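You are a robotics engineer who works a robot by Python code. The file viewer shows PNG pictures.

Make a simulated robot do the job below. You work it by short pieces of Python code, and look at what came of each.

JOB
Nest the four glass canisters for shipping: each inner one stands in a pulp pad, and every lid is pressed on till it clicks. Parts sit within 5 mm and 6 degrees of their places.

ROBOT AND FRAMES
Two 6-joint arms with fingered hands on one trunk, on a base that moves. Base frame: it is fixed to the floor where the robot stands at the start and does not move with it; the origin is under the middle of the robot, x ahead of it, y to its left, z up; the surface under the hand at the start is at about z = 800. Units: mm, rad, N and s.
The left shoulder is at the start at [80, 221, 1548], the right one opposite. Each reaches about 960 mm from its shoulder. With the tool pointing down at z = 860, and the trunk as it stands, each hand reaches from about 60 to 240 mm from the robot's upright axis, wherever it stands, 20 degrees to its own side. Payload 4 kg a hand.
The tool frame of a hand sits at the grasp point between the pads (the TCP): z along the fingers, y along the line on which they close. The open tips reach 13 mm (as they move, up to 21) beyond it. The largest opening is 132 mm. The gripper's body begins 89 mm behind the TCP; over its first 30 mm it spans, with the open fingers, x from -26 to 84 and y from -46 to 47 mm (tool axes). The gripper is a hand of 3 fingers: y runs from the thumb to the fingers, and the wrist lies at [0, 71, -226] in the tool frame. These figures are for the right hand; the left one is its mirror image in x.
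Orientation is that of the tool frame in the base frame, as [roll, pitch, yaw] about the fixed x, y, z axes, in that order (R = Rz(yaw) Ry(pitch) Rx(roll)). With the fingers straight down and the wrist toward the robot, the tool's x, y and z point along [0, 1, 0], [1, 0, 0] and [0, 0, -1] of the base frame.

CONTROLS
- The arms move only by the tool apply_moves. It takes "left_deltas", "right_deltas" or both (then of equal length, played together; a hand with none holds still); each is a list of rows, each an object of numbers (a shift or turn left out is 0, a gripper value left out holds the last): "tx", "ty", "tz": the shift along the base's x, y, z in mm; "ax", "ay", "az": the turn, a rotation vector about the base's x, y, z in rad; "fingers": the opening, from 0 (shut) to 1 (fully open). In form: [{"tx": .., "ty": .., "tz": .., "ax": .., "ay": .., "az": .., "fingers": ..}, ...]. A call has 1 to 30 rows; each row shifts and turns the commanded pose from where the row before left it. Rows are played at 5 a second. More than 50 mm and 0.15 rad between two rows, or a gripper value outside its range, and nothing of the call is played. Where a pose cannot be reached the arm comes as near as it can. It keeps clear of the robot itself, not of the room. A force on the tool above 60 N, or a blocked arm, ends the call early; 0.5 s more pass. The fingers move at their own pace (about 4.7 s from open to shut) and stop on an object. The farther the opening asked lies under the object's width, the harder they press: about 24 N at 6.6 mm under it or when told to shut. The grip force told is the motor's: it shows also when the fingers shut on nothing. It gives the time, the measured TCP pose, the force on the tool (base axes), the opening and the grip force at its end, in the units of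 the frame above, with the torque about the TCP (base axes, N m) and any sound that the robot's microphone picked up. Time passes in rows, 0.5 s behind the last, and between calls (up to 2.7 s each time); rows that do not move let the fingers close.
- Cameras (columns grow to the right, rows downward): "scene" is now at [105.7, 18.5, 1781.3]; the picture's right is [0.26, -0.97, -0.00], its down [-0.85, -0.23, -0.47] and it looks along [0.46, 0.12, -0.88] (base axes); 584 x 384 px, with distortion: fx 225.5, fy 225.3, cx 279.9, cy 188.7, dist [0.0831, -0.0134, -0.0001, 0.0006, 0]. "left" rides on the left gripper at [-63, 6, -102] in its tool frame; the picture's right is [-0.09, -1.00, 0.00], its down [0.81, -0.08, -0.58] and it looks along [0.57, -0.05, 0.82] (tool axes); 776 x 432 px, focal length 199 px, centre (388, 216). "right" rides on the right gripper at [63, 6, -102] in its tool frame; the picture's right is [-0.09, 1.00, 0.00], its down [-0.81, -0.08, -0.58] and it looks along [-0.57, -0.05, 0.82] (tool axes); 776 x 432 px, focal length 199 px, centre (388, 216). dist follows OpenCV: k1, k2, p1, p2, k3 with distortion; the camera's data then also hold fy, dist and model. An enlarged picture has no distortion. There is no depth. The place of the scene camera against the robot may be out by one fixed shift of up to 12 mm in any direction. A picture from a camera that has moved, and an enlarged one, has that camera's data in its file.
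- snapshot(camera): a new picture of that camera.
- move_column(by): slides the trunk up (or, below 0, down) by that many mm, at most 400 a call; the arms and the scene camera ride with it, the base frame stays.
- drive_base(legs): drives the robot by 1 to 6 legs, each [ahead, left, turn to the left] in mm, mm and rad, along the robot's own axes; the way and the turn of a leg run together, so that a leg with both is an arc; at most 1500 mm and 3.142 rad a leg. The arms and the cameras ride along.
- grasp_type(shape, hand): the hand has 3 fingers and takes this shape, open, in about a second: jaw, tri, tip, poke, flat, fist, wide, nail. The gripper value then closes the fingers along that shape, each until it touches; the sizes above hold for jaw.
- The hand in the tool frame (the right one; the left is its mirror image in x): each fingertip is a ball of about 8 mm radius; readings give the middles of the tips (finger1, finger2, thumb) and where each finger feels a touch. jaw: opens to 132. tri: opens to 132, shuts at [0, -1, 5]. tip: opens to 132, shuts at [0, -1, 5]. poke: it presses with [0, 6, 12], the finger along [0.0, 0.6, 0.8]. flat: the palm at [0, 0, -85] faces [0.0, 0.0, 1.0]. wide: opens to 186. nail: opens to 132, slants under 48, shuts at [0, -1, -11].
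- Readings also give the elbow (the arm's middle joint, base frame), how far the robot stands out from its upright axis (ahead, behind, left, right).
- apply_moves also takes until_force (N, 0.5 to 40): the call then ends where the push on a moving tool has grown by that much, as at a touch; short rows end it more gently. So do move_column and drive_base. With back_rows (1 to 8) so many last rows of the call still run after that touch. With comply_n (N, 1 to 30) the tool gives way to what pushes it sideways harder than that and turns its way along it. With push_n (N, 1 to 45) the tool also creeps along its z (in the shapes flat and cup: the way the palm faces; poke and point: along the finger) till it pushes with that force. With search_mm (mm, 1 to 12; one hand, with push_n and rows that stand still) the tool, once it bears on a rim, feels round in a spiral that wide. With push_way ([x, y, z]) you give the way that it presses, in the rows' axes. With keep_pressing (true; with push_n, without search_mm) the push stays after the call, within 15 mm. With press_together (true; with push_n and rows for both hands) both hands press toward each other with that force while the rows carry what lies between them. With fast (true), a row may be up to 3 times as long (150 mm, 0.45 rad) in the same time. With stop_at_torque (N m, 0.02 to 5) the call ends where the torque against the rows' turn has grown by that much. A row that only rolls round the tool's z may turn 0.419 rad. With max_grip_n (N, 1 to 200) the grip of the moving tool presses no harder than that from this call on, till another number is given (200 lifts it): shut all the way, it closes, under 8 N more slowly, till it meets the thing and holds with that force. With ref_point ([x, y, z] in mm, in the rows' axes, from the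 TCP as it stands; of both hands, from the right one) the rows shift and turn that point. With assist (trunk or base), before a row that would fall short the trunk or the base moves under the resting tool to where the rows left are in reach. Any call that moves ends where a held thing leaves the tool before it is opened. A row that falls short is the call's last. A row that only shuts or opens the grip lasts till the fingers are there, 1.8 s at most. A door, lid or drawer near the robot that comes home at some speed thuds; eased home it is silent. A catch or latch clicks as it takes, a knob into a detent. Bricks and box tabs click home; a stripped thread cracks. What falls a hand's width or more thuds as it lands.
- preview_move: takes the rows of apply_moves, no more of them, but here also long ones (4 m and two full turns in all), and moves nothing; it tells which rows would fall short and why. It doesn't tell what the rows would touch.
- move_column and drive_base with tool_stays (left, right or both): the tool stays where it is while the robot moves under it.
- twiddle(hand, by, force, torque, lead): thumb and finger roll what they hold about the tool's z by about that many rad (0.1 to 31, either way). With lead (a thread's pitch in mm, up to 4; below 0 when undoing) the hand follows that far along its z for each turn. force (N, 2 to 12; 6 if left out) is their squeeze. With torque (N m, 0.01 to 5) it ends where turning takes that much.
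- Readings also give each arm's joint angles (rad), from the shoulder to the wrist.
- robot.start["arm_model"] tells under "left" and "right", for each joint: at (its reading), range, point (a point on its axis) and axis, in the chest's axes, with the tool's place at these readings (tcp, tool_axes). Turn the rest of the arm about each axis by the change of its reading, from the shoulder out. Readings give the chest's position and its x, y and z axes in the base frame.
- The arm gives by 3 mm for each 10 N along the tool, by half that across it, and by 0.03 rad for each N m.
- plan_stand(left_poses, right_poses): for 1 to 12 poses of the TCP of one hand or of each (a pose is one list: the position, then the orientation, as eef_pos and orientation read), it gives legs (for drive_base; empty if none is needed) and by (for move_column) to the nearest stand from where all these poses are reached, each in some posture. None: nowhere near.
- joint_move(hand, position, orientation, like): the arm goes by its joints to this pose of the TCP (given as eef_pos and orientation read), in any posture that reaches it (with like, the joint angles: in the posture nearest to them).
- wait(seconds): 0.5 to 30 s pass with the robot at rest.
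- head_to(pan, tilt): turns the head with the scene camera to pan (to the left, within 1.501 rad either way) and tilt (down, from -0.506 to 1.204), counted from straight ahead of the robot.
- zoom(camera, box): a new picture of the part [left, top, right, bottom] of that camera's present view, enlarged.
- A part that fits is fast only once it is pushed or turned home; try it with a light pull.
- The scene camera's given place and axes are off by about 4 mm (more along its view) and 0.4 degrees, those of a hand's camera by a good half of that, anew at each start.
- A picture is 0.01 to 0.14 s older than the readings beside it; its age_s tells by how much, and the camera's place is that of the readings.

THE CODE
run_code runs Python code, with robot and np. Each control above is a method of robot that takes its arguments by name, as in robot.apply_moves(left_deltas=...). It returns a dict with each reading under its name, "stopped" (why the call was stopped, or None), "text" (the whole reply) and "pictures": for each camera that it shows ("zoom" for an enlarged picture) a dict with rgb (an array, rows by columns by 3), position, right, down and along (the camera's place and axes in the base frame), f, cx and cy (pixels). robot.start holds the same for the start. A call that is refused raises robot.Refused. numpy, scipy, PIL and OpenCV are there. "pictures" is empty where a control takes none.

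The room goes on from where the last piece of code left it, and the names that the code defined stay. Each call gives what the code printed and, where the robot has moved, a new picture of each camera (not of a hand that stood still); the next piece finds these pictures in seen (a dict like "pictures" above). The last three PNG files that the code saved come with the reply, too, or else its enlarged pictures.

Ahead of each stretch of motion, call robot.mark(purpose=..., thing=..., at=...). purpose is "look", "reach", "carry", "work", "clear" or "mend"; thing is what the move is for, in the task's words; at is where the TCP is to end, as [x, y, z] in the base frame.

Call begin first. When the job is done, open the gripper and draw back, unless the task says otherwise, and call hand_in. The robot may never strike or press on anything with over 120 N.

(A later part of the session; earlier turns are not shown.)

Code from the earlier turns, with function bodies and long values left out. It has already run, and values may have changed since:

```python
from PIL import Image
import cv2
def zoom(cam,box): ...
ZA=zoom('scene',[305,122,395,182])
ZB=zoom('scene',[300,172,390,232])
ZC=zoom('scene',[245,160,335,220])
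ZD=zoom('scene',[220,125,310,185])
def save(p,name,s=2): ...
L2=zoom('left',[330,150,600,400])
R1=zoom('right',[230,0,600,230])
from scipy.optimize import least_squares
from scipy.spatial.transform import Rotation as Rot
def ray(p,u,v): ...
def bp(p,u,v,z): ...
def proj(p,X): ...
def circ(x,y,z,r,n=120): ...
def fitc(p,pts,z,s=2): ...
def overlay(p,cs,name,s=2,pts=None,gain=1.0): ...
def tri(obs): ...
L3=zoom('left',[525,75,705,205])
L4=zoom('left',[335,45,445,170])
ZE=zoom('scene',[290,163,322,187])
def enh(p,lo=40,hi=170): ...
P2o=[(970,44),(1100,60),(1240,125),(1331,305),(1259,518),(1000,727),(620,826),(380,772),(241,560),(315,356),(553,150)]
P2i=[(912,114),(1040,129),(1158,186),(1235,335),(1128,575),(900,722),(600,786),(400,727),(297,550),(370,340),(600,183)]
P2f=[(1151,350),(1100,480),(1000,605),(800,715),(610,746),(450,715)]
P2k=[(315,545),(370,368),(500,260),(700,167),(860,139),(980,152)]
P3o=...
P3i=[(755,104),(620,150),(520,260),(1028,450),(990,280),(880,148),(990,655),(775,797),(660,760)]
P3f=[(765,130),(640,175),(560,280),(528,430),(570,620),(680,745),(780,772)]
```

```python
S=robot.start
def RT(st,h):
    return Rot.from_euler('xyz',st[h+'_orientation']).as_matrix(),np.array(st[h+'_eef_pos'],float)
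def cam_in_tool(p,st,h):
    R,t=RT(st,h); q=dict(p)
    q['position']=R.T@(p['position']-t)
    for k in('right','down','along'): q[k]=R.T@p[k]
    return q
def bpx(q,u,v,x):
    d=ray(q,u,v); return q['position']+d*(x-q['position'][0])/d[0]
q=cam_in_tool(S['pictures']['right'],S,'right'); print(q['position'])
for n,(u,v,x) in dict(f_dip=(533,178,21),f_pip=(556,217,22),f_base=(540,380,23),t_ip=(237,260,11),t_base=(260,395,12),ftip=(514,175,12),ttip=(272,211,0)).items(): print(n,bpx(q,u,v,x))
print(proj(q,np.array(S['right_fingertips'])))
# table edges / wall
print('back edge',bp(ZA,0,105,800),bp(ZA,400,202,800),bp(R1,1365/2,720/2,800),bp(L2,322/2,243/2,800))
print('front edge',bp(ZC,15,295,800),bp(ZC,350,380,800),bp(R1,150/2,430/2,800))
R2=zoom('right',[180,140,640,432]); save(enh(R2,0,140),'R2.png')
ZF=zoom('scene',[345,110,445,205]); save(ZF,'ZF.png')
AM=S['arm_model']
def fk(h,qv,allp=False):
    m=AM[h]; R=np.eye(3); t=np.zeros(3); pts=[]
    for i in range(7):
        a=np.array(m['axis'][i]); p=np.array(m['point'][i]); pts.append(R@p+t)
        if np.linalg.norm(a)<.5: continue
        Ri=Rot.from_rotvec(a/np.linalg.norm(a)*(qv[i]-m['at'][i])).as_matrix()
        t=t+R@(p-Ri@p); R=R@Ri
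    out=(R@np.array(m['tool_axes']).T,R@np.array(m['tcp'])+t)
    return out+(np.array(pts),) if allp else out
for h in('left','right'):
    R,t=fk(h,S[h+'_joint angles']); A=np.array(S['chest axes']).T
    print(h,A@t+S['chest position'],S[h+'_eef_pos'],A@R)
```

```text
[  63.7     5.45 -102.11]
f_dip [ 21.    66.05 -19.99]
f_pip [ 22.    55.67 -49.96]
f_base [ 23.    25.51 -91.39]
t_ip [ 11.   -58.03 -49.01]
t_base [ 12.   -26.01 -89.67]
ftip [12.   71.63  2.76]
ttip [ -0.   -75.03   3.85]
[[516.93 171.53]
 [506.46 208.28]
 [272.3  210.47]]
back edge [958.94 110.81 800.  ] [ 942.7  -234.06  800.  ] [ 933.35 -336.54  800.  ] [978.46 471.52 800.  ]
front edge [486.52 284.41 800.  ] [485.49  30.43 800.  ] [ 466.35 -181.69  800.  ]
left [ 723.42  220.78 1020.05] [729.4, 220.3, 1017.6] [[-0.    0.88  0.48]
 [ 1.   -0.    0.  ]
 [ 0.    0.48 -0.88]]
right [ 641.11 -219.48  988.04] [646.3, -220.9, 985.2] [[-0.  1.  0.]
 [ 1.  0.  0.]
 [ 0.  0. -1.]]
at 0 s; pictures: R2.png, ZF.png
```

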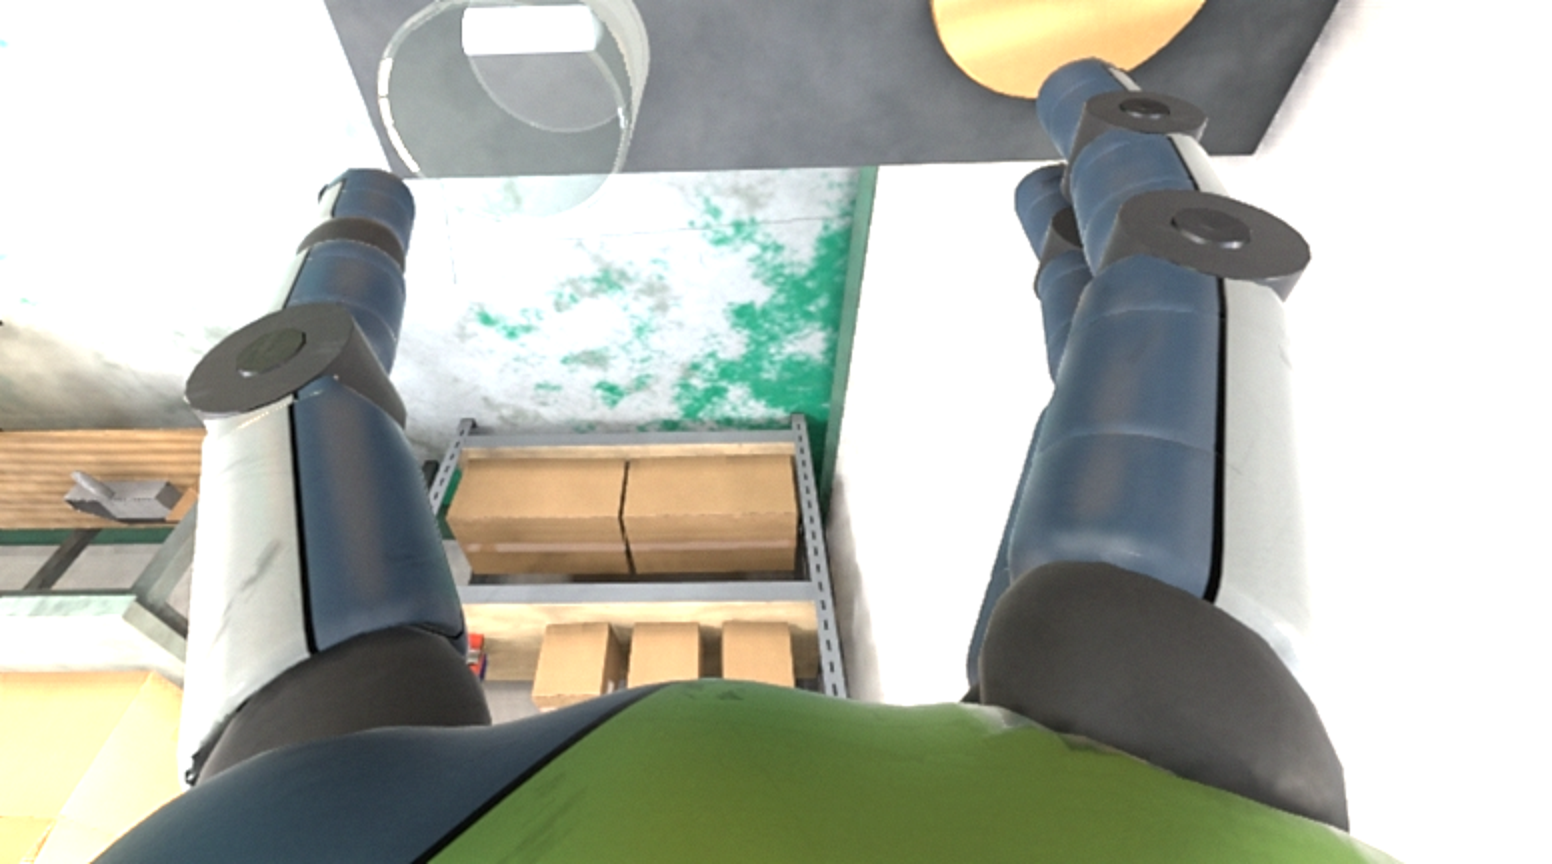

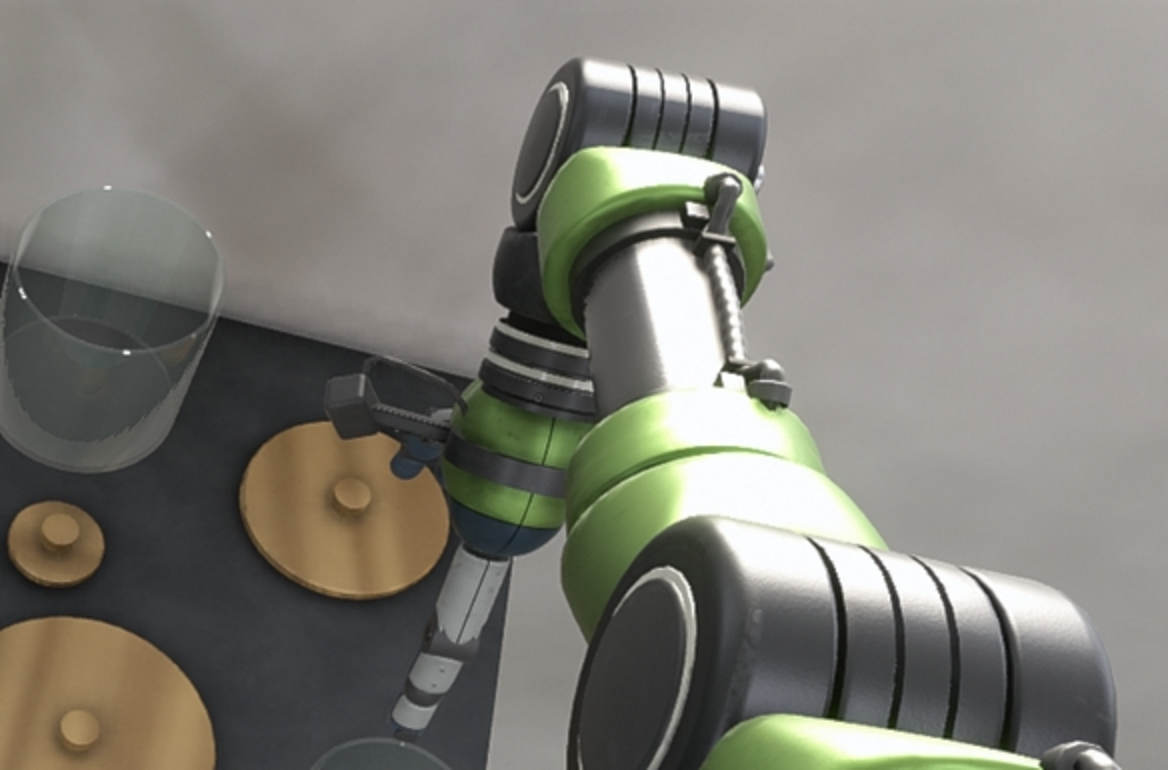

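```python
def Rtool(psi,tilt=0.0):
    psi=np.radians(psi)
    R=np.array([[-np.sin(psi),np.cos(psi),0],[np.cos(psi),np.sin(psi),0],[0,0,-1]]).T
    return R@Rot.from_rotvec([0,np.radians(tilt),0]).as_matrix()
IDX=[0,1,3,4,5,6]
def ik(h,pos,R,chest,q0=None,n=8):
    m=AM[h]; rg=np.array(m['range'])[IDX]; tgt=np.array(pos)-np.array(chest)-np.array([7.5,0,-5])
    def f(x):
        qv=np.zeros(7);qv[IDX]=x;Rr,t=fk(h,qv)
        return np.r_[t-tgt,200*Rot.from_matrix(Rr@R.T).as_rotvec()]
    rs=np.random.RandomState(0); sols=[]
    for k in range(n if q0 is None else 1):
        x0=np.clip(np.array(q0)[IDX],rg[:,0]+1e-3,rg[:,1]-1e-3) if q0 is not None else np.r_[0,.8,.8,rs.uniform(rg[3:,0],rg[3:,1])]
        r=least_squares(f,x0,bounds=(rg[:,0],rg[:,1]),max_nfev=60)
        qv=np.zeros(7);qv[IDX]=r.x
        if q0 is not None: return qv,np.linalg.norm(r.fun)
        if np.linalg.norm(r.fun)<.5 and not any(np.abs(qv-s).max()<.05 for s in sols): sols.append(qv)
    return sols
OBJ=dict(C1=(544,56),L1=(735,-57),P1=(718,54),C2=(566,-247),L2=(885,377),P2=(582,196),C3=(856,-53),L3=(807,-225),P3=(844,206),C4=(643,372),L4=(607,-89))
for dz in (-200,):
  ch=[5.3,0,1548+dz]
  for h,names,sg in (('left',['P3','C4','P2','C3','L2','C2','L3','L4'],1),('right',['P1','C2','L1','C1','L3','C3','C4','L4'],-1)):
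    for n in names:
        x,y=OBJ[n]; al=np.degrees(np.arctan2(y-sg*221,x-80))
        for rel in (120,):
          for z in (830,1100):
            psi=al+sg*rel
            s=[a for a in ik(h,[x,y,z],Rtool(psi),ch,n=5) if a[5]<0]
            print(dz,h,n,z,round(psi),[(a[IDX],(fk(h,a,True)[2][3]+ch).round()) for a in s])
```

```text
-200 left P3 830 119 []
-200 left P3 1100 119 []
-200 left C4 830 135 [(array([ 0.38,  0.46,  1.31,  0.63, -1.47,  2.01]), array([ 267.,  295., 1030.]))]
-200 left C4 1100 135 [(array([ 0.38,  0.76,  1.64,  0.7 , -1.98,  2.4 ]), array([ 345.,  326., 1103.]))]
-200 left P2 830 117 [(array([ 0.08,  0.24,  1.64,  0.64, -1.57,  2.06]), array([206., 231., 994.]))]
-200 left P2 1100 117 []
-200 left C3 830 101 []
-200 left C3 1100 101 []
-200 left L2 830 131 []
-200 left L2 1100 131 []
-200 left C2 830 76 [(array([-0.68,  0.8 ,  0.71,  0.66, -1.25,  1.88]), array([ 311.,   35., 1117.]))]
-200 left C2 1100 76 [(array([-0.68,  0.98,  1.19,  0.64, -1.78,  2.27]), array([ 338.,   13., 1170.]))]
-200 left L3 830 88 []
-200 left L3 1100 88 []
-200 left L4 830 90 [(array([-0.43,  0.55,  1.16,  0.64, -1.42,  1.99]), array([ 288.,  126., 1049.]))]
-200 left L4 1100 90 [(array([-0.43,  0.82,  1.52,  0.68, -1.92,  2.37]), array([ 352.,   96., 1121.]))]
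-200 right P1 830 -97 [(array([-0.32,  0.94,  0.45,  0.69, -1.16,  1.79]), array([ 389., -119., 1159.]))]
-200 right P1 1100 -97 [(array([-0.32,  1.03,  1.07,  0.63, -1.73,  2.23]), array([ 404., -114., 1189.]))]
-200 right C2 830 -123 [(array([ 0.19,  0.2 ,  1.69,  0.64, -1.58,  2.07]), array([ 190., -242.,  989.]))]
-200 right C2 1100 -123 []
-200 right L1 830 -106 [(array([-0.15,  0.8 ,  0.72,  0.66, -1.26,  1.88]), array([ 372., -176., 1115.]))]
-200 right L1 1100 -106 [(array([-0.15,  0.97,  1.19,  0.64, -1.78,  2.26]), array([ 407., -171., 1170.]))]
-200 right C1 830 -89 [(array([-0.42,  0.34,  1.49,  0.63, -1.52,  2.05]), array([ 228., -155., 1008.]))]
-200 right C1 1100 -89 []
-200 right L3 830 -120 []
-200 right L3 1100 -120 [(array([ 0.1 ,  1.15,  0.82,  0.62, -1.62,  2.15]), array([ 436., -255., 1231.]))]
-200 right C3 830 -108 []
-200 right C3 1100 -108 []
-200 right C4 830 -74 []
-200 right C4 1100 -74 []
-200 right L4 830 -106 [(array([-0.13,  0.35,  1.48,  0.63, -1.52,  2.05]), array([ 243., -200., 1009.]))]
-200 right L4 1100 -106 []
at 0 s; pictures: none, as the robot has not moved
```

```python
def aik(h,pos,R,stand):
    # stand: x,y,heading,chest z ; analytic IK, wrist pitch negative branch
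    sx,sy,hd,cz=stand; Rz=Rot.from_rotvec([0,0,hd]).as_matrix(); sg=1 if h=='left' else -1
    p=Rz.T@(np.array(pos,float)-[sx+5.3+7.5,sy,cz-5]); Rl=Rz.T@R
    W=p+Rl@[0,70.8,-225.6]-[74.1,sg*220.8,0.4]
    az=np.arctan2(W[1],W[0]); r=np.hypot(W[0],W[1]); d=np.hypot(r,W[2]); a,b=376.9,344.1
    if d>a+b: return None
    flex=np.pi-np.arccos((a*a+b*b-d*d)/(2*a*b)); up=np.arctan2(W[2],r)-np.arccos((a*a+d*d-b*b)/(2*a*d))
    q1=up-np.arctan2(-277.3,255.2)+0.63931; q3=flex-(np.arctan2(-16.6,343.7)-np.arctan2(-277.3,255.2))+0.99013
    fp=up+flex+0.0623+0.0483
    e1=np.array([np.cos(az)*np.cos(fp),np.sin(az)*np.cos(fp),np.sin(fp)]); e2=np.array([-np.sin(az),np.cos(az),0]); e3=np.cross(e1,e2)
    w=Rl@[0,-0.6428,0.766]; q5=-np.arccos(w@e1); roll=np.arctan2(-(w@e2),-(w@e3))
    ax=np.cross(e1,w); ax/=np.linalg.norm(ax); tx=Rl[:,0]; q6=np.arctan2(-np.cross(ax,tx)@w,ax@tx)
    el=Rz@(np.array([74.1,sg*220.8,0.4])+a*np.array([np.cos(az)*np.cos(up),np.sin(az)*np.cos(up),np.sin(up)]))+[sx+5.3,sy,cz]
    return np.array([sg*az,q1,q3,sg*roll,q5,sg*q6]),d,el
print(aik('left',[643,372,830],Rtool(135),[0,0,0,1348]),aik('right',[566,-247,830],Rtool(-123),[0,0,0,1348]))
need=dict(left=[('P3',826),('C4',830),('C4',1150),('P2',826),('C3',830),('C3',1060),('L2',826),('C2',900),('L3',826),('L4',826)],
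          right=[('P1',826),('C2',830),('C2',980),('L1',826),('C1',860),('L3',826),('C3',950)])
for st in ([130,0,0,1300],[140,-20,-0.05,1300]):
  print(st)
  for h,sg in (('left',1),('right',-1)):
    sh=np.array(st[:2])+Rot.from_rotvec([0,0,st[2]]).as_matrix()[:2,:2]@[80,sg*221]
    for n,z in need[h]:
        x,y=OBJ[n]; al=np.degrees(np.arctan2(y-sh[1],x-sh[0])); psi=al+sg*150
        print(h,n,z,round(psi),aik(h,[x,y,z],Rtool(psi),st))
```

```text
(array([ 0.38,  0.46,  1.31,  0.64, -1.47,  2.01]), np.float64(615.9618356233894), array([ 266.96,  295.4 , 1030.1 ])) (array([ 0.19,  0.2 ,  1.69,  0.64, -1.58,  2.07]), np.float64(533.129921857846), array([ 189.63, -242.21,  988.62]))
[130, 0, 0, 1300]
left P3 826 149 (array([ 0.04,  0.54,  1.3 ,  0.38, -1.26,  2.55]), np.float64(617.2559827110194), array([ 436.88,  229.65, 1000.02]))
left C4 830 169 (array([ 0.43,  0.09,  1.97,  0.38, -1.48,  2.6 ]), np.float64(460.07596376610064), array([276.55, 251.77, 930.83]))
left C4 1150 169 (array([ 0.43,  0.75,  2.18,  0.51, -2.27,  2.98]), np.float64(400.746668651539), array([ 468.21,  340.16, 1053.77]))
left P2 826 146 (array([ 0.05, -0.13,  2.21,  0.39, -1.49,  2.59]), np.float64(391.7530122875406), array([198.68, 220.29, 923.65]))
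left C3 830 127 (array([-0.35,  0.78,  0.9 ,  0.4 , -1.1 ,  2.49]), np.float64(678.5963837150314), array([ 482.56,  121.3 , 1060.53]))
left C3 1060 127 (array([-0.35,  0.98,  1.2 ,  0.36, -1.57,  2.68]), np.float64(634.8897951543386), array([ 522.66,  106.69, 1124.61]))
left L2 826 163 (array([ 0.29,  0.74,  0.96,  0.4 , -1.12,  2.49]), np.float64(671.7092147217581), array([ 479.77,  300.46, 1050.19]))
left C2 900 97 (array([-0.86,  0.49,  1.62,  0.36, -1.5 ,  2.65]), np.float64(550.0874943706115), array([346.09,  61.04, 987.59]))
left L3 826 113 None
left L4 826 112 (array([-0.59,  0.2 ,  1.82,  0.37, -1.43,  2.61]), np.float64(501.22836752366396), array([303.88, 157.35, 941.09]))
right P1 826 -122 (array([-0.43,  0.39,  1.55,  0.37, -1.35,  2.58]), np.float64(566.3614034084246), array([ 371.5 , -145.88,  968.49]))
right C2 830 -154 (array([ 0.2 , -0.17,  2.26,  0.4 , -1.5 ,  2.59]), np.float64(377.0855011925831), array([ 184.93, -215.91,  924.33]))
right C2 980 -154 (array([ 0.2 ,  0.13,  2.49,  0.44, -1.99,  2.8 ]), np.float64(304.5545521079295), array([ 294.54, -237.82,  933.64]))
right L1 826 -133 (array([-0.23,  0.32,  1.66,  0.37, -1.38,  2.59]), np.float64(541.2425971933137), array([ 359.26, -185.19,  956.41]))
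right C1 860 -110 (array([-0.61,  0.07,  2.1 ,  0.38, -1.57,  2.65]), np.float64(424.02392699843034), array([ 262.47, -183.89,  929.09]))
right L3 826 -150 (array([ 0.07,  0.44,  1.47,  0.38, -1.32,  2.57]), np.float64(583.3856759911658), array([ 403.89, -235.22,  977.88]))
right C3 950 -135 (array([-0.2 ,  0.74,  1.33,  0.36, -1.47,  2.64]), np.float64(612.2357858317928), array([ 485.83, -165.34, 1050.27]))
[140, -20, -0.05, 1300]
left P3 826 151 (array([ 0.13,  0.48,  1.4 ,  0.38, -1.3 ,  2.56]), np.float64(598.0145960752769), array([438.78, 213.54, 986.83]))
left C4 830 173 (array([ 0.55,  0.07,  2.  ,  0.39, -1.48,  2.6 ]), np.float64(451.0137117173504), array([286.49, 227.63, 928.98]))
left C4 1150 173 (array([ 0.55,  0.74,  2.21,  0.52, -2.29,  3.  ]), np.float64(390.3093236870742), array([ 478.18,  332.82, 1051.13]))
left P2 826 150 (array([ 0.17, -0.19,  2.26,  0.4 , -1.49,  2.58]), np.float64(375.07912695172087), array([197.71, 192.82, 924.94]))
left C3 830 128 (array([-0.28,  0.67,  1.09,  0.39, -1.18,  2.52]), np.float64(651.9954081410921), array([ 479.94,  112.43, 1030.9 ]))
left C3 1060 128 (array([-0.28,  0.91,  1.36,  0.36, -1.65,  2.71]), np.float64(606.3744818485267), array([ 533.01,   94.48, 1100.46]))
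left L2 826 165 (array([ 0.38,  0.69,  1.05,  0.4 , -1.16,  2.51]), np.float64(658.3865707071533), array([ 484.03,  283.63, 1035.52]))
left C2 900 97 (array([-0.81,  0.41,  1.74,  0.36, -1.55,  2.66]), np.float64(520.030155408851), array([351.16,  55.55, 972.53]))
left L3 826 114 (array([-0.53,  0.84,  0.78,  0.41, -1.04,  2.47]), np.float64(692.211715023267), array([ 484.37,   29.04, 1078.2 ]))
left L4 826 113 (array([-0.52,  0.12,  1.92,  0.37, -1.45,  2.61]), np.float64(474.20548690589493), array([302.16, 150.47, 933.32]))
right P1 826 -120 (array([-0.52,  0.42,  1.5 ,  0.37, -1.33,  2.58]), np.float64(577.7364171381504), array([ 377.39, -158.57,  974.65]))
right C2 830 -150 (array([ 0.08, -0.17,  2.26,  0.4 , -1.5 ,  2.59]), np.float64(377.1905239717695), array([ 183.67, -241.01,  924.32]))
right C2 980 -150 (array([ 0.08,  0.13,  2.48,  0.44, -1.99,  2.8 ]), np.float64(304.68457685629244), array([ 294.46, -255.51,  933.66]))
right L1 826 -130 (array([-0.32,  0.34,  1.62,  0.37, -1.37,  2.59]), np.float64(548.8954458972688), array([ 363.78, -200.44,  959.88]))
right C1 860 -108 (array([-0.7 ,  0.11,  2.05,  0.37, -1.56,  2.65]), np.float64(438.23701896946216), array([ 271.47, -196.16,  931.96]))
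right L3 826 -148 (array([-0.02,  0.44,  1.46,  0.38, -1.32,  2.57]), np.float64(584.6794467152937), array([ 404.43, -250.94,  978.64]))
right C3 950 -133 (array([-0.28,  0.76,  1.29,  0.36, -1.45,  2.63]), np.float64(619.5008128328676), array([ 487.58, -178.18, 1056.11]))
at 0 s; pictures: none, as the robot has not moved
```

```python
need=dict(left=[('P3',822),('C4',830),('C4',1030),('P2',822),('P2',960),('C3',830),('C3',1060),('L2',818),('C2',900),('L3',818),('L4',818),('L4',960)],
          right=[('P1',822),('C2',830),('C2',980),('L1',818),('C1',850),('C1',960)])
def psi_of(h,xy,st,rel=150):
    sg=1 if h=='left' else -1
    sh=np.array(st[:2])+Rot.from_rotvec([0,0,st[2]]).as_matrix()[:2,:2]@[80,sg*221]
    return np.degrees(np.arctan2(xy[1]-sh[1],xy[0]-sh[0]))+sg*rel
res=[]
for sx in range(100,221,10):
 for sy in range(-120,41,20):
  for hd in (-.15,-.1,-.05,0,.05):
   for cz in range(1300,1480,20):
    st=[sx,sy,hd,cz];m=1e9
    for h in need:
        for n,z in need[h]:
            r=aik(h,[*OBJ[n],z],Rtool(psi_of(h,OBJ[n],st)),st)
            if r is None: m=-1;break
            m=min(m,(712-r[1])/200,2.007+r[0][4],2.565-r[0][2])
        if m<0:break
    if m>0: res.append((round(m,3),st))
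res.sort(reverse=True); print(res[:10]); print([r for r in res if r[1][2]==0][:10]); print([r for r in res if r[1][2]==0 and r[1][1]==0][:10])
```

```text
[(np.float64(0.163), [220, -80, -0.15, 1460]), (np.float64(0.158), [220, -60, -0.15, 1460]), (np.float64(0.153), [210, -80, -0.1, 1440]), (np.float64(0.149), [200, -80, -0.15, 1440]), (np.float64(0.147), [210, -100, -0.15, 1440]), (np.float64(0.146), [200, -60, -0.15, 1440]), (np.float64(0.145), [220, -100, -0.1, 1440]), (np.float64(0.145), [210, -60, -0.1, 1440]), (np.float64(0.144), [220, -120, -0.15, 1440]), (np.float64(0.143), [210, -60, -0.15, 1460])]
[(np.float64(0.093), [220, -80, 0, 1440]), (np.float64(0.092), [220, -100, 0, 1440]), (np.float64(0.09), [200, -80, 0, 1420]), (np.float64(0.086), [220, -60, 0, 1440]), (np.float64(0.086), [210, -80, 0, 1440]), (np.float64(0.084), [200, -60, 0, 1420]), (np.float64(0.084), [170, -80, 0, 1380]), (np.float64(0.083), [190, -100, 0, 1400]), (np.float64(0.08), [140, -80, 0, 1320]), (np.float64(0.079), [210, -100, 0, 1420])]
[(np.float64(0.01), [160, 0, 0, 1320]), (np.float64(0.009), [210, 0, 0, 1400]), (np.float64(0.009), [170, 0, 0, 1340]), (np.float64(0.003), [200, 0, 0, 1380]), (np.float64(0.002), [180, 0, 0, 1360])]
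at 0 s; pictures: none, as the robot has not moved
```

```python
st=dict(S)
def upd(r,show=True,hs=('left','right')):
    for k,v in r.items():
        if k not in('pictures','text'): st[k]=v
    if show:
        for l in r['text'].split('\n'):
            if any(l.startswith(o+'_') for o in('left','right') if o not in hs): continue
            if l.startswith(('chest axes','head pan','stands out','trunk travel')): continue
            print(l)
    return r
def rows_from(P,Rs,f=None):
    rows=[]
    for i in range(1,len(P)):
        d=P[i]-P[i-1]; a=Rot.from_matrix(Rs[i]@Rs[i-1].T).as_rotvec()
        r=dict(zip(('tx','ty','tz','ax','ay','az'),map(float,np.r_[d,a])))
        if f is not None: r['fingers']=float(f[i-1] if np.ndim(f) else f)
        rows.append(r)
    return rows
def ease(n,a=.25):
    t=(np.arange(n)+.5)/n; v=np.minimum(1,np.minimum(t,1-t)/a); s=np.r_[0,np.cumsum(v)]; return s/s[-1]
def rounded(W,rad):
    W=[np.array(w,float) for w in W]; out=[W[0]]
    for i in range(1,len(W)-1):
        a,b,c=W[i-1],W[i],W[i+1]; r=rad[i-1] if np.ndim(rad) else rad
        p=b+(a-b)*min(.5 if i>1 else 1,r/np.linalg.norm(a-b)); q=b+(c-b)*min(.5 if i<len(W)-2 else 1,r/np.linalg.norm(c-b))
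        for t in np.linspace(0,1,12): out.append((1-t)**2*p+2*t*(1-t)*b+t*t*q)
    out.append(W[-1]); return np.array(out)
def plan(h,W,R1=None,step=35,rad=40,n=None,rs=(0,1),a=.25):
    R0,p0=RT(st,h); R1=R0 if R1 is None else R1
    C=rounded([p0]+list(W),rad); s=np.r_[0,np.cumsum(np.linalg.norm(np.diff(C,axis=0),axis=1))]
    rv=Rot.from_matrix(R1@R0.T).as_rotvec()
    if n is None: n=int(max(2,np.ceil(s[-1]/step/(1-a)),np.ceil(np.linalg.norm(rv)/.135/(1-a)/(rs[1]-rs[0]))))
    e=ease(n,a); P=np.stack([np.interp(e*s[-1],s,C[:,k]) for k in range(3)],1)
    Rs=[Rot.from_rotvec(rv*np.clip((u-rs[0])/(rs[1]-rs[0]),0,1)).as_matrix()@R0 for u in e]
    return P,Rs
n=29
def first(h,pend,psi):
    R0,p0=RT(st,h); e=np.r_[ease(24,.15),np.ones(n-24)]; e2=np.r_[np.zeros(7),ease(n-7,.35)]
    t0=Rot.from_matrix(Rtool(0).T@R0).as_rotvec()
    Rs=[Rtool(psi*u)@Rot.from_rotvec(t0*(1-u)).as_matrix() for u in e]
    P=p0+np.outer(e2,np.array(pend)-p0); P[:,2]=p0[2]+(pend[2]-p0[2])*np.r_[np.zeros(5),ease(20,.3),np.ones(n-25)]
    return P,Rs
PL,RL=first('left',[361,300,1098],160); PR,RR=first('right',[495,165,1085],-108)
rl=rows_from(PL,RL,54/132); rr=rows_from(PR,RR,19/132)
print(robot.preview_move(left_deltas=rl,right_deltas=rr)['text'])
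for i in range(0,n+1,3):
    print(i,PL[i],aik('left',PL[i],RL[i],[0,0,0,1548])[0],PR[i],aik('right',PR[i],RR[i],[0,0,0,1548])[0])
```

```text
right hand would fall short: row 9, 10, 11, 12 (row 9: joint 5 at its end (1 is at the shoulder); short by 8.0 mm and 0.087 rad; the last pose is in reach with the trunk moved by -250.0 mm; with assist the robot looks for a place from which the rows are in reach)
left fingertips at the last pose, as now bent (base frame): [[293.0, 338.0, 1094.0], [285.0, 315.0, 1094.0], [429.0, 275.0, 1095.0]]
right fingertips at the last pose, as now bent (base frame): [[479.0, 93.0, 1082.0], [457.0, 100.0, 1082.0], [514.0, 238.0, 1083.0]]
0 [ 729.4  220.3 1017.6] [-0.    0.63  1.    0.   -1.84  0.  ] [ 646.3 -220.9  985.2] [ 0.    0.84  0.51 -0.   -2.05 -0.  ]
3 [ 729.4  220.3 1017.6] [-0.01  0.66  0.96  0.04 -1.85  0.19] [ 646.3 -220.9  985.2] [ 0.01  0.83  0.52  0.07 -2.05  0.11]
6 [ 729.4   220.3  1018.08] [-0.02  0.74  0.81  0.17 -1.81  0.62] [ 646.3  -220.9   985.79] [ 0.04  0.8   0.59  0.25 -2.05  0.38]
9 [ 722.71  221.75 1025.26] [-0.    0.78  0.77  0.32 -1.76  1.02] [ 643.55 -213.9   994.7 ] [ 0.06  0.72  0.77  0.43 -2.05  0.69]
12 [ 687.61  229.34 1040.57] [ 0.04  0.65  1.04  0.45 -1.78  1.44] [ 629.14 -177.13 1013.71] [ 0.02  0.59  1.05  0.61 -2.03  1.09]
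15 [ 622.42  243.44 1057.8 ] [ 0.1   0.44  1.45  0.53 -1.78  1.85] [ 602.37 -108.84 1035.1 ] [-0.08  0.45  1.33  0.72 -1.91  1.51]
18 [ 545.2   260.15 1075.03] [ 0.18  0.21  1.84  0.53 -1.72  2.21] [ 570.65  -27.95 1056.49] [-0.24  0.36  1.54  0.7  -1.72  1.91]
21 [ 467.98  276.86 1090.34] [ 0.26 -0.03  2.16  0.45 -1.62  2.5 ] [ 538.93   52.94 1075.5 ] [-0.44  0.32  1.66  0.54 -1.53  2.31]
24 [ 402.79  290.96 1097.52] [ 0.36 -0.21  2.36  0.43 -1.58  2.56] [ 512.16  121.23 1084.41] [-0.6   0.34  1.66  0.41 -1.43  2.54]
27 [ 367.69  298.55 1098.  ] [ 0.44 -0.3   2.43  0.48 -1.6   2.49] [ 497.75  158.   1085.  ] [-0.68  0.36  1.62  0.37 -1.39  2.61]
at 0 s; pictures: scene
```

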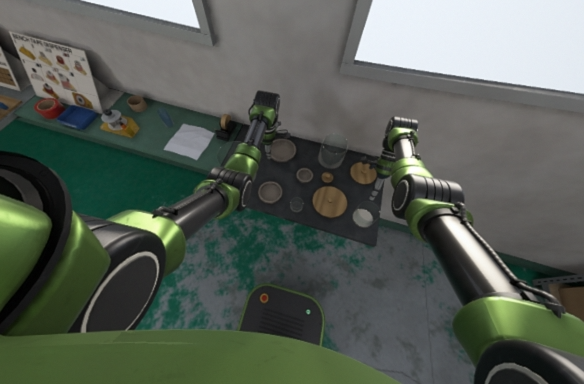

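```python
e=np.r_[ease(17,.15),np.ones(n-17)]
RR=[Rot.from_rotvec([0,-.08*np.sin(np.pi*u),0]).as_matrix()@Rtool(-108*u) for u in e]; RR[0]=RT(st,'right')[0]
rr=rows_from(PR,RR,19/132)
t=robot.preview_move(left_deltas=rl,right_deltas=rr)['text']; print(t)
if 'short' not in t:
    robot.mark(purpose='reach',thing='small pulp pad',at=[709,45,957])
    r=upd(robot.apply_moves(left_deltas=rl,right_deltas=rr))
```

```text
right hand would fall short: row 3 (row 3: joint 5 at its end (1 is at the shoulder); short by 2.0 mm and 0.122 rad; the last pose is in reach with the trunk moved by -250.0 mm; with assist the robot looks for a place from which the rows are in reach)
left fingertips at the last pose, as now bent (base frame): [[293.0, 338.0, 1094.0], [285.0, 315.0, 1094.0], [429.0, 275.0, 1095.0]]
right fingertips at the last pose, as now bent (base frame): [[479.0, 93.0, 1082.0], [457.0, 100.0, 1082.0], [514.0, 238.0, 1083.0]]
at 0 s; pictures: scene
```

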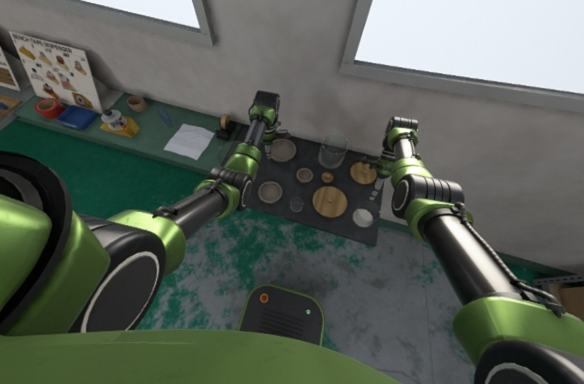

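```python
for m,lean in ((17,0),(20,.08),(24,.12),(20,.15)):
    e=np.r_[ease(m,.15),np.ones(n-m)]; k=np.clip(np.arange(n+1)/m,0,1)
    RR=[Rot.from_rotvec([0,-lean*np.sin(np.pi*w),0]).as_matrix()@Rtool(-108*u) for u,w in zip(e,k)]; RR[0]=RT(st,'right')[0]
    rr=rows_from(PR,RR,19/132)
    t=robot.preview_move(left_deltas=rl,right_deltas=rr)['text']; print(m,lean,t.split('\n')[0])
    if 'short' not in t: break
```

```text
17 0 every row is in reach
at 0 s; pictures: scene
```

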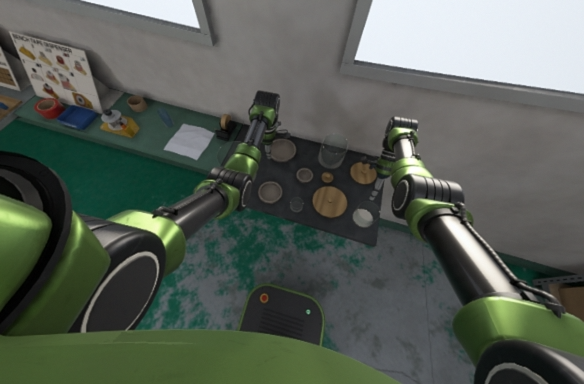

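```python
robot.mark(purpose='reach',thing='small pulp pad',at=[709,45,957])
r=upd(robot.apply_moves(left_deltas=rl,right_deltas=rr))
```

```text
time_s: 6.8
left_eef_pos: [360.6, 301.7, 1099.0]
left_orientation: [3.14, 0.001, -1.921]
left_contact_force: [0.7, -0.4, 0.4]
left_torque: [-0.03, 0.03, 0.03]
left_width: 53.5
left_grasp_force: 0.1
left_shape: jaw
left_fingertips: [[-12.2, 35.1, 5.2], [11.5, 35.9, 5.3], [0.8, -36.4, 3.5]]
left_joint angles: [0.454, -0.305, 0.0, 2.424, 0.48, -1.588, 2.48]
left_elbow: [9.1, 186.3, 1177.6]
right_eef_pos: [492.1, 167.7, 1086.2]
right_orientation: [3.14, 0.004, -0.312]
right_contact_force: [-0.4, -0.6, -0.7]
right_torque: [-0.03, -0.02, 0.01]
right_width: 18.9
right_grasp_force: 0.0
right_shape: jaw
right_fingertips: [[12.7, 17.4, 6.0], [-11.7, 17.1, 5.9], [-0.3, -19.5, 4.1]]
right_joint angles: [-0.688, 0.377, 0.0, 1.595, 0.365, -1.37, 2.611]
right_elbow: [212.8, -113.8, 1214.1]
left joints allow a turn about the tool's z of: [0.698, -0.349]
right joints allow a turn about the tool's z of: [0.349, -1.222]
robot x, y, heading: [-1.2, -2.3, 0.004]
chest position: [2.5, 0.6, 1548.5]
at 7 s; pictures: scene, right, left
```

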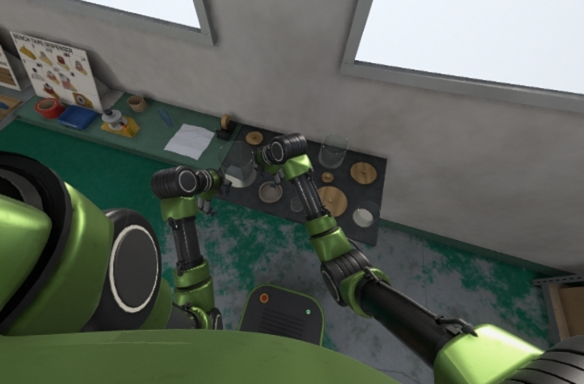

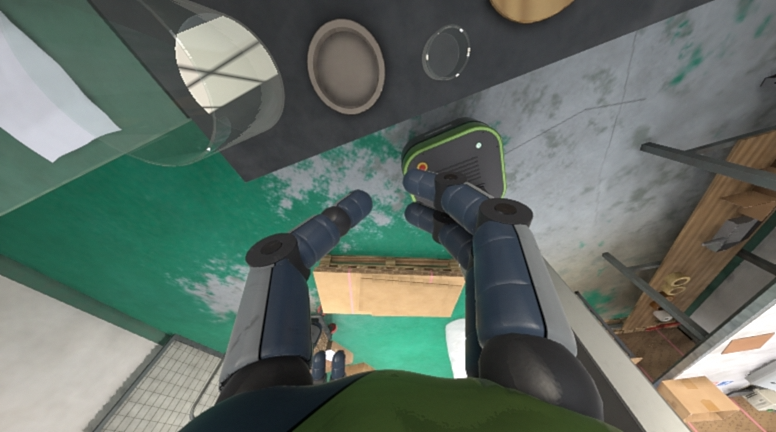

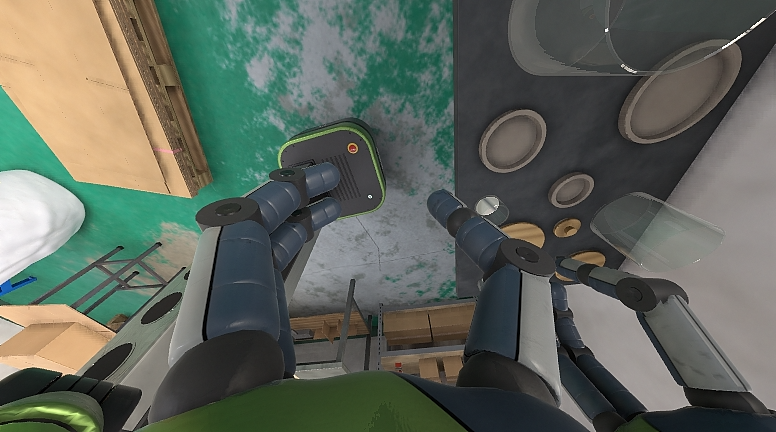

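```python
V1=dict(seen)
q=cam_in_tool(seen['right'],st,'right')
for n_,(u,v,x) in dict(f_dip=(450,177,21),f_pip=(507,210,22),t_ip=(271,247,10.5)).items(): print('w19',n_,bpx(q,u,v,x))
q=cam_in_tool(seen['left'],st,'left')
for n_,(u,v,x) in dict(f_dip=(287,173,-21),f_pip=(227,210,-22),t_ip=(527,255,-10.5)).items(): print('w54',n_,bpx(q,u,v,x))
ZG=zoom('scene',[195,125,290,193]); save(ZG,'ZG.png')
ZH=zoom('scene',[300,150,400,235]); 
R3=zoom('right',[220,150,560,300]); save(enh(R3,0,160),'R3.png')
L5=zoom('left',[530,220,776,432]); save(enh(L5,0,160),'L5.png')
```

```text
w19 f_dip [ 21.    33.79 -11.38]
w19 f_pip [ 22.    45.25 -43.71]
w19 t_ip [ 10.5  -46.21 -41.56]
w54 f_dip [-21.    51.62 -15.68]
w54 f_pip [-22.    56.87 -48.79]
w54 t_ip [-10.5  -50.11 -47.92]
at 7 s; pictures: ZG.png, R3.png, L5.png
```

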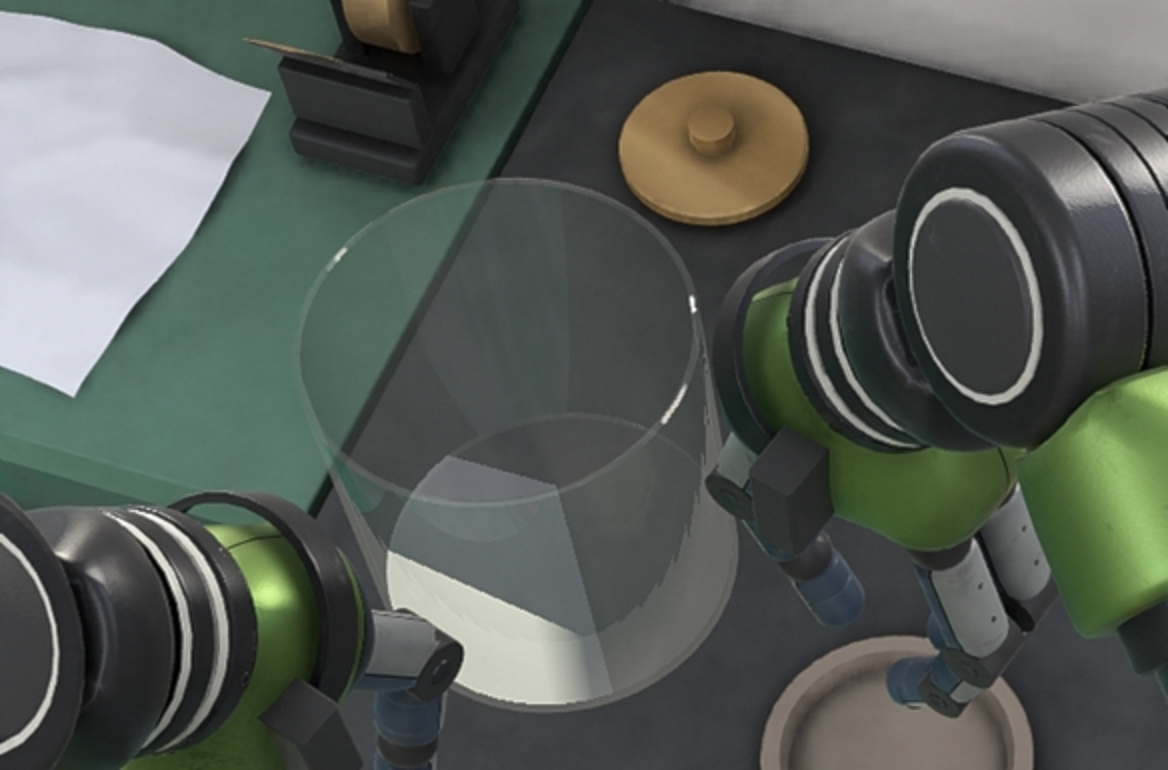

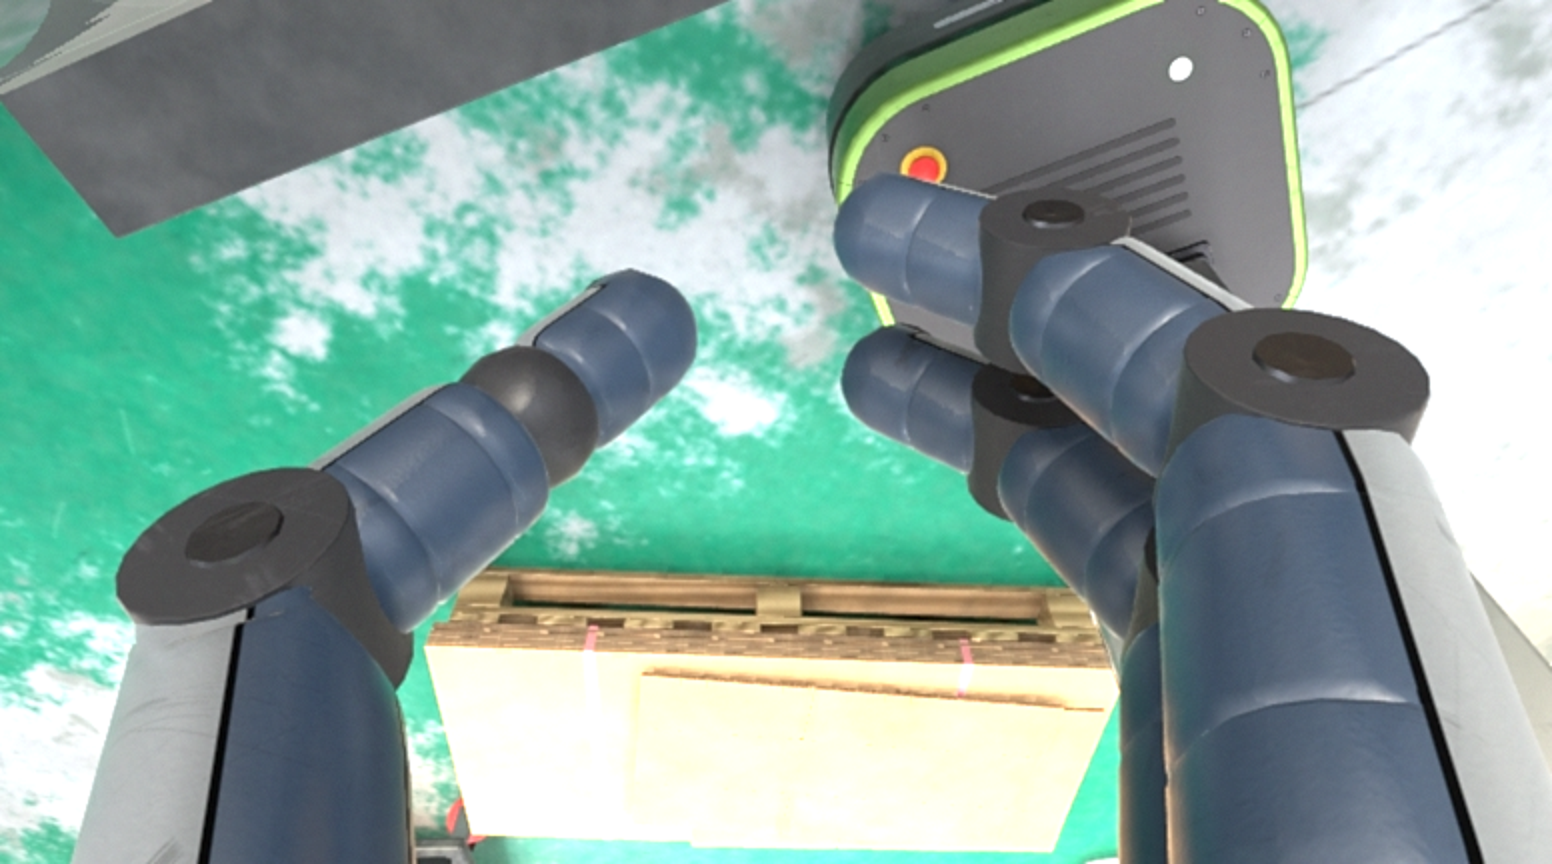

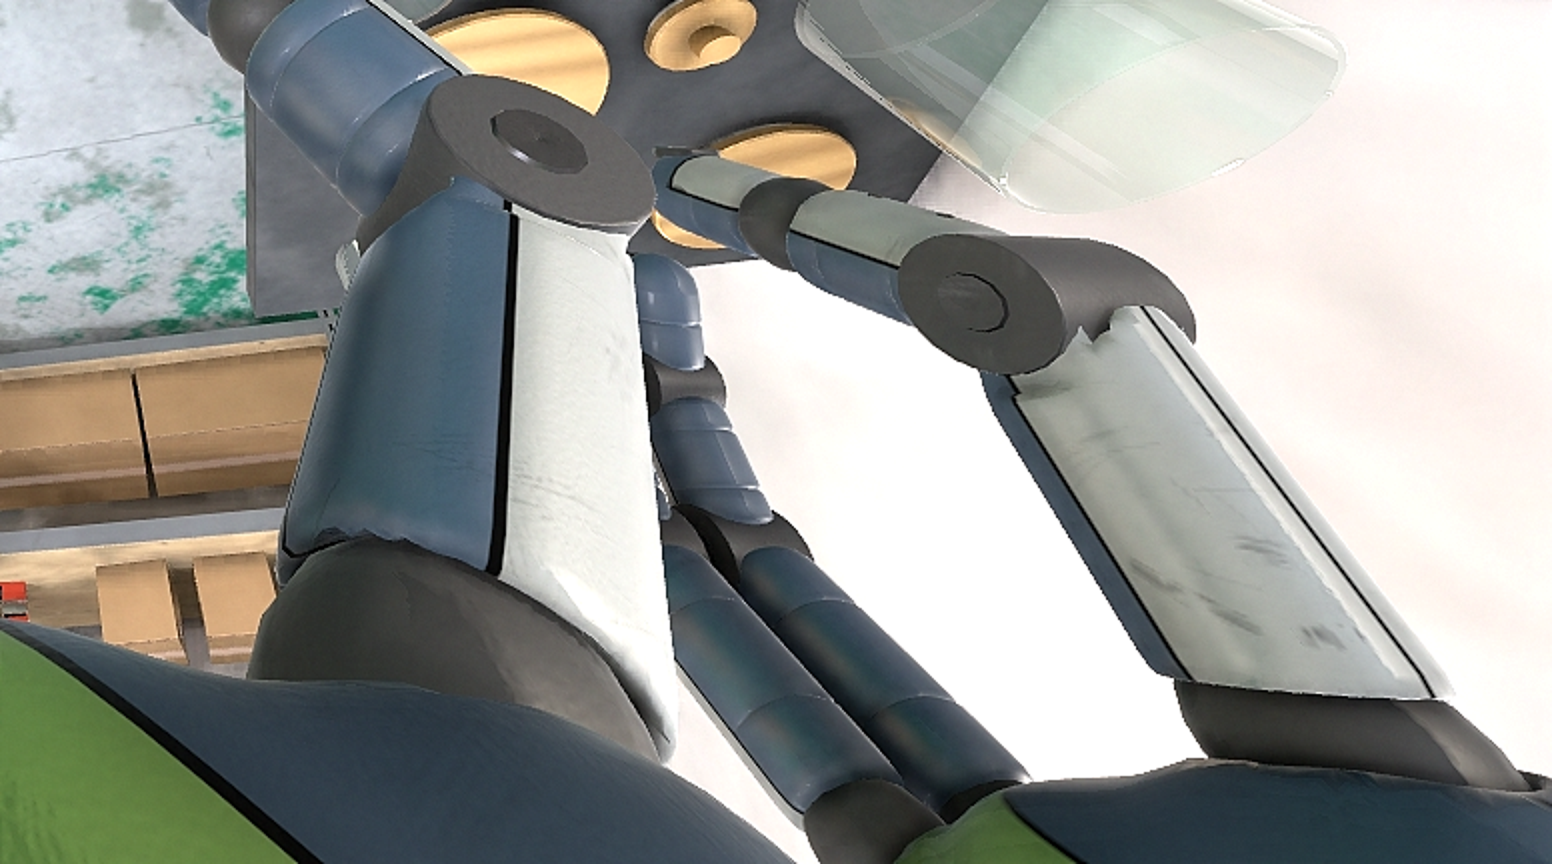

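```python
for z in (960,970,980): print('C4 top',z,fitc(ZG,[(515,177),(340,250),(294,350),(340,462),(470,507),(600,478),(686,395),(700,320),(640,218)],z))
print('C4 bot',fitc(ZG,[(738,545),(715,625),(640,690),(540,713),(470,697)],800))
print('L2',fitc(ZG,[(720,70),(619,145),(809,142),(712,218),(650,92),(785,92)],812), bp(ZG,712/2,125/2,830))
r=upd(robot.drive_base(legs=[[204,-58,-0.104]]))
if not r['stopped']:
    r=upd(robot.move_column(by=-128))
```

```text
C4 top 960 [647.13 373.57  80.54   0.98]
C4 top 970 [640.49 369.27  79.56   0.97]
C4 top 980 [633.85 364.96  78.58   0.95]
C4 bot [645.39 372.13  79.7    0.33]
L2 [883.67 376.15  46.64   0.25] [879.42 373.93 830.  ]
time_s: 9.2
left_eef_pos: [596.6, 190.9, 1099.0]
left_orientation: [3.138, 0.001, -2.025]
left_contact_force: [0.8, 0.3, -0.6]
left_torque: [0.02, -0.01, 0.01]
left_width: 53.5
left_grasp_force: 0.1
left_shape: jaw
left_fingertips: [[-12.2, 35.1, 5.2], [11.5, 35.9, 5.3], [0.8, -36.4, 3.5]]
left_joint angles: [0.452, -0.305, 0.0, 2.428, 0.478, -1.59, 2.482]
left_elbow: [236.9, 117.0, 1178.4]
right_eef_pos: [714.9, 44.1, 1086.8]
right_orientation: [-3.141, 0.004, -0.419]
right_contact_force: [-0.3, 0.5, -0.5]
right_torque: [-0.01, 0.06, 0.01]
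right_width: 18.9
right_grasp_force: 0.1
right_shape: jaw
right_fingertips: [[12.7, 17.4, 6.0], [-11.7, 17.1, 5.9], [-0.3, -19.5, 4.1]]
right_joint angles: [-0.686, 0.375, 0.0, 1.599, 0.363, -1.372, 2.611]
right_elbow: [406.5, -204.5, 1213.4]
robot x, y, heading: [204.2, -66.3, -0.107]
chest position: [210.1, -68.0, 1549.0]
time_s: 11.5
left_eef_pos: [593.4, 192.5, 971.0]
left_orientation: [3.141, -0.001, -2.024]
left_contact_force: [-0.6, -0.8, 0.9]
left_torque: [-0.01, -0.01, -0.01]
left_width: 53.5
left_grasp_force: 0.0
left_shape: jaw
left_fingertips: [[-12.2, 35.1, 5.2], [11.5, 35.9, 5.3], [0.8, -36.4, 3.5]]
left_joint angles: [0.452, -0.305, 0.0, 2.428, 0.48, -1.59, 2.482]
left_elbow: [235.1, 115.4, 1051.3]
right_eef_pos: [711.8, 44.6, 959.7]
right_orientation: [-3.141, 0.0, -0.418]
right_contact_force: [-0.3, -0.2, -0.2]
right_torque: [-0.01, 0.01, 0.0]
right_width: 18.9
right_grasp_force: 0.1
right_shape: jaw
right_fingertips: [[12.7, 17.4, 6.0], [-11.7, 17.1, 5.9], [-0.3, -19.5, 4.1]]
right_joint angles: [-0.686, 0.377, 0.0, 1.6, 0.363, -1.374, 2.609]
right_elbow: [404.6, -200.4, 1085.8]
robot x, y, heading: [204.1, -66.2, -0.107]
chest position: [206.9, -67.9, 1419.8]
at 11 s; pictures: scene, right, left
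```

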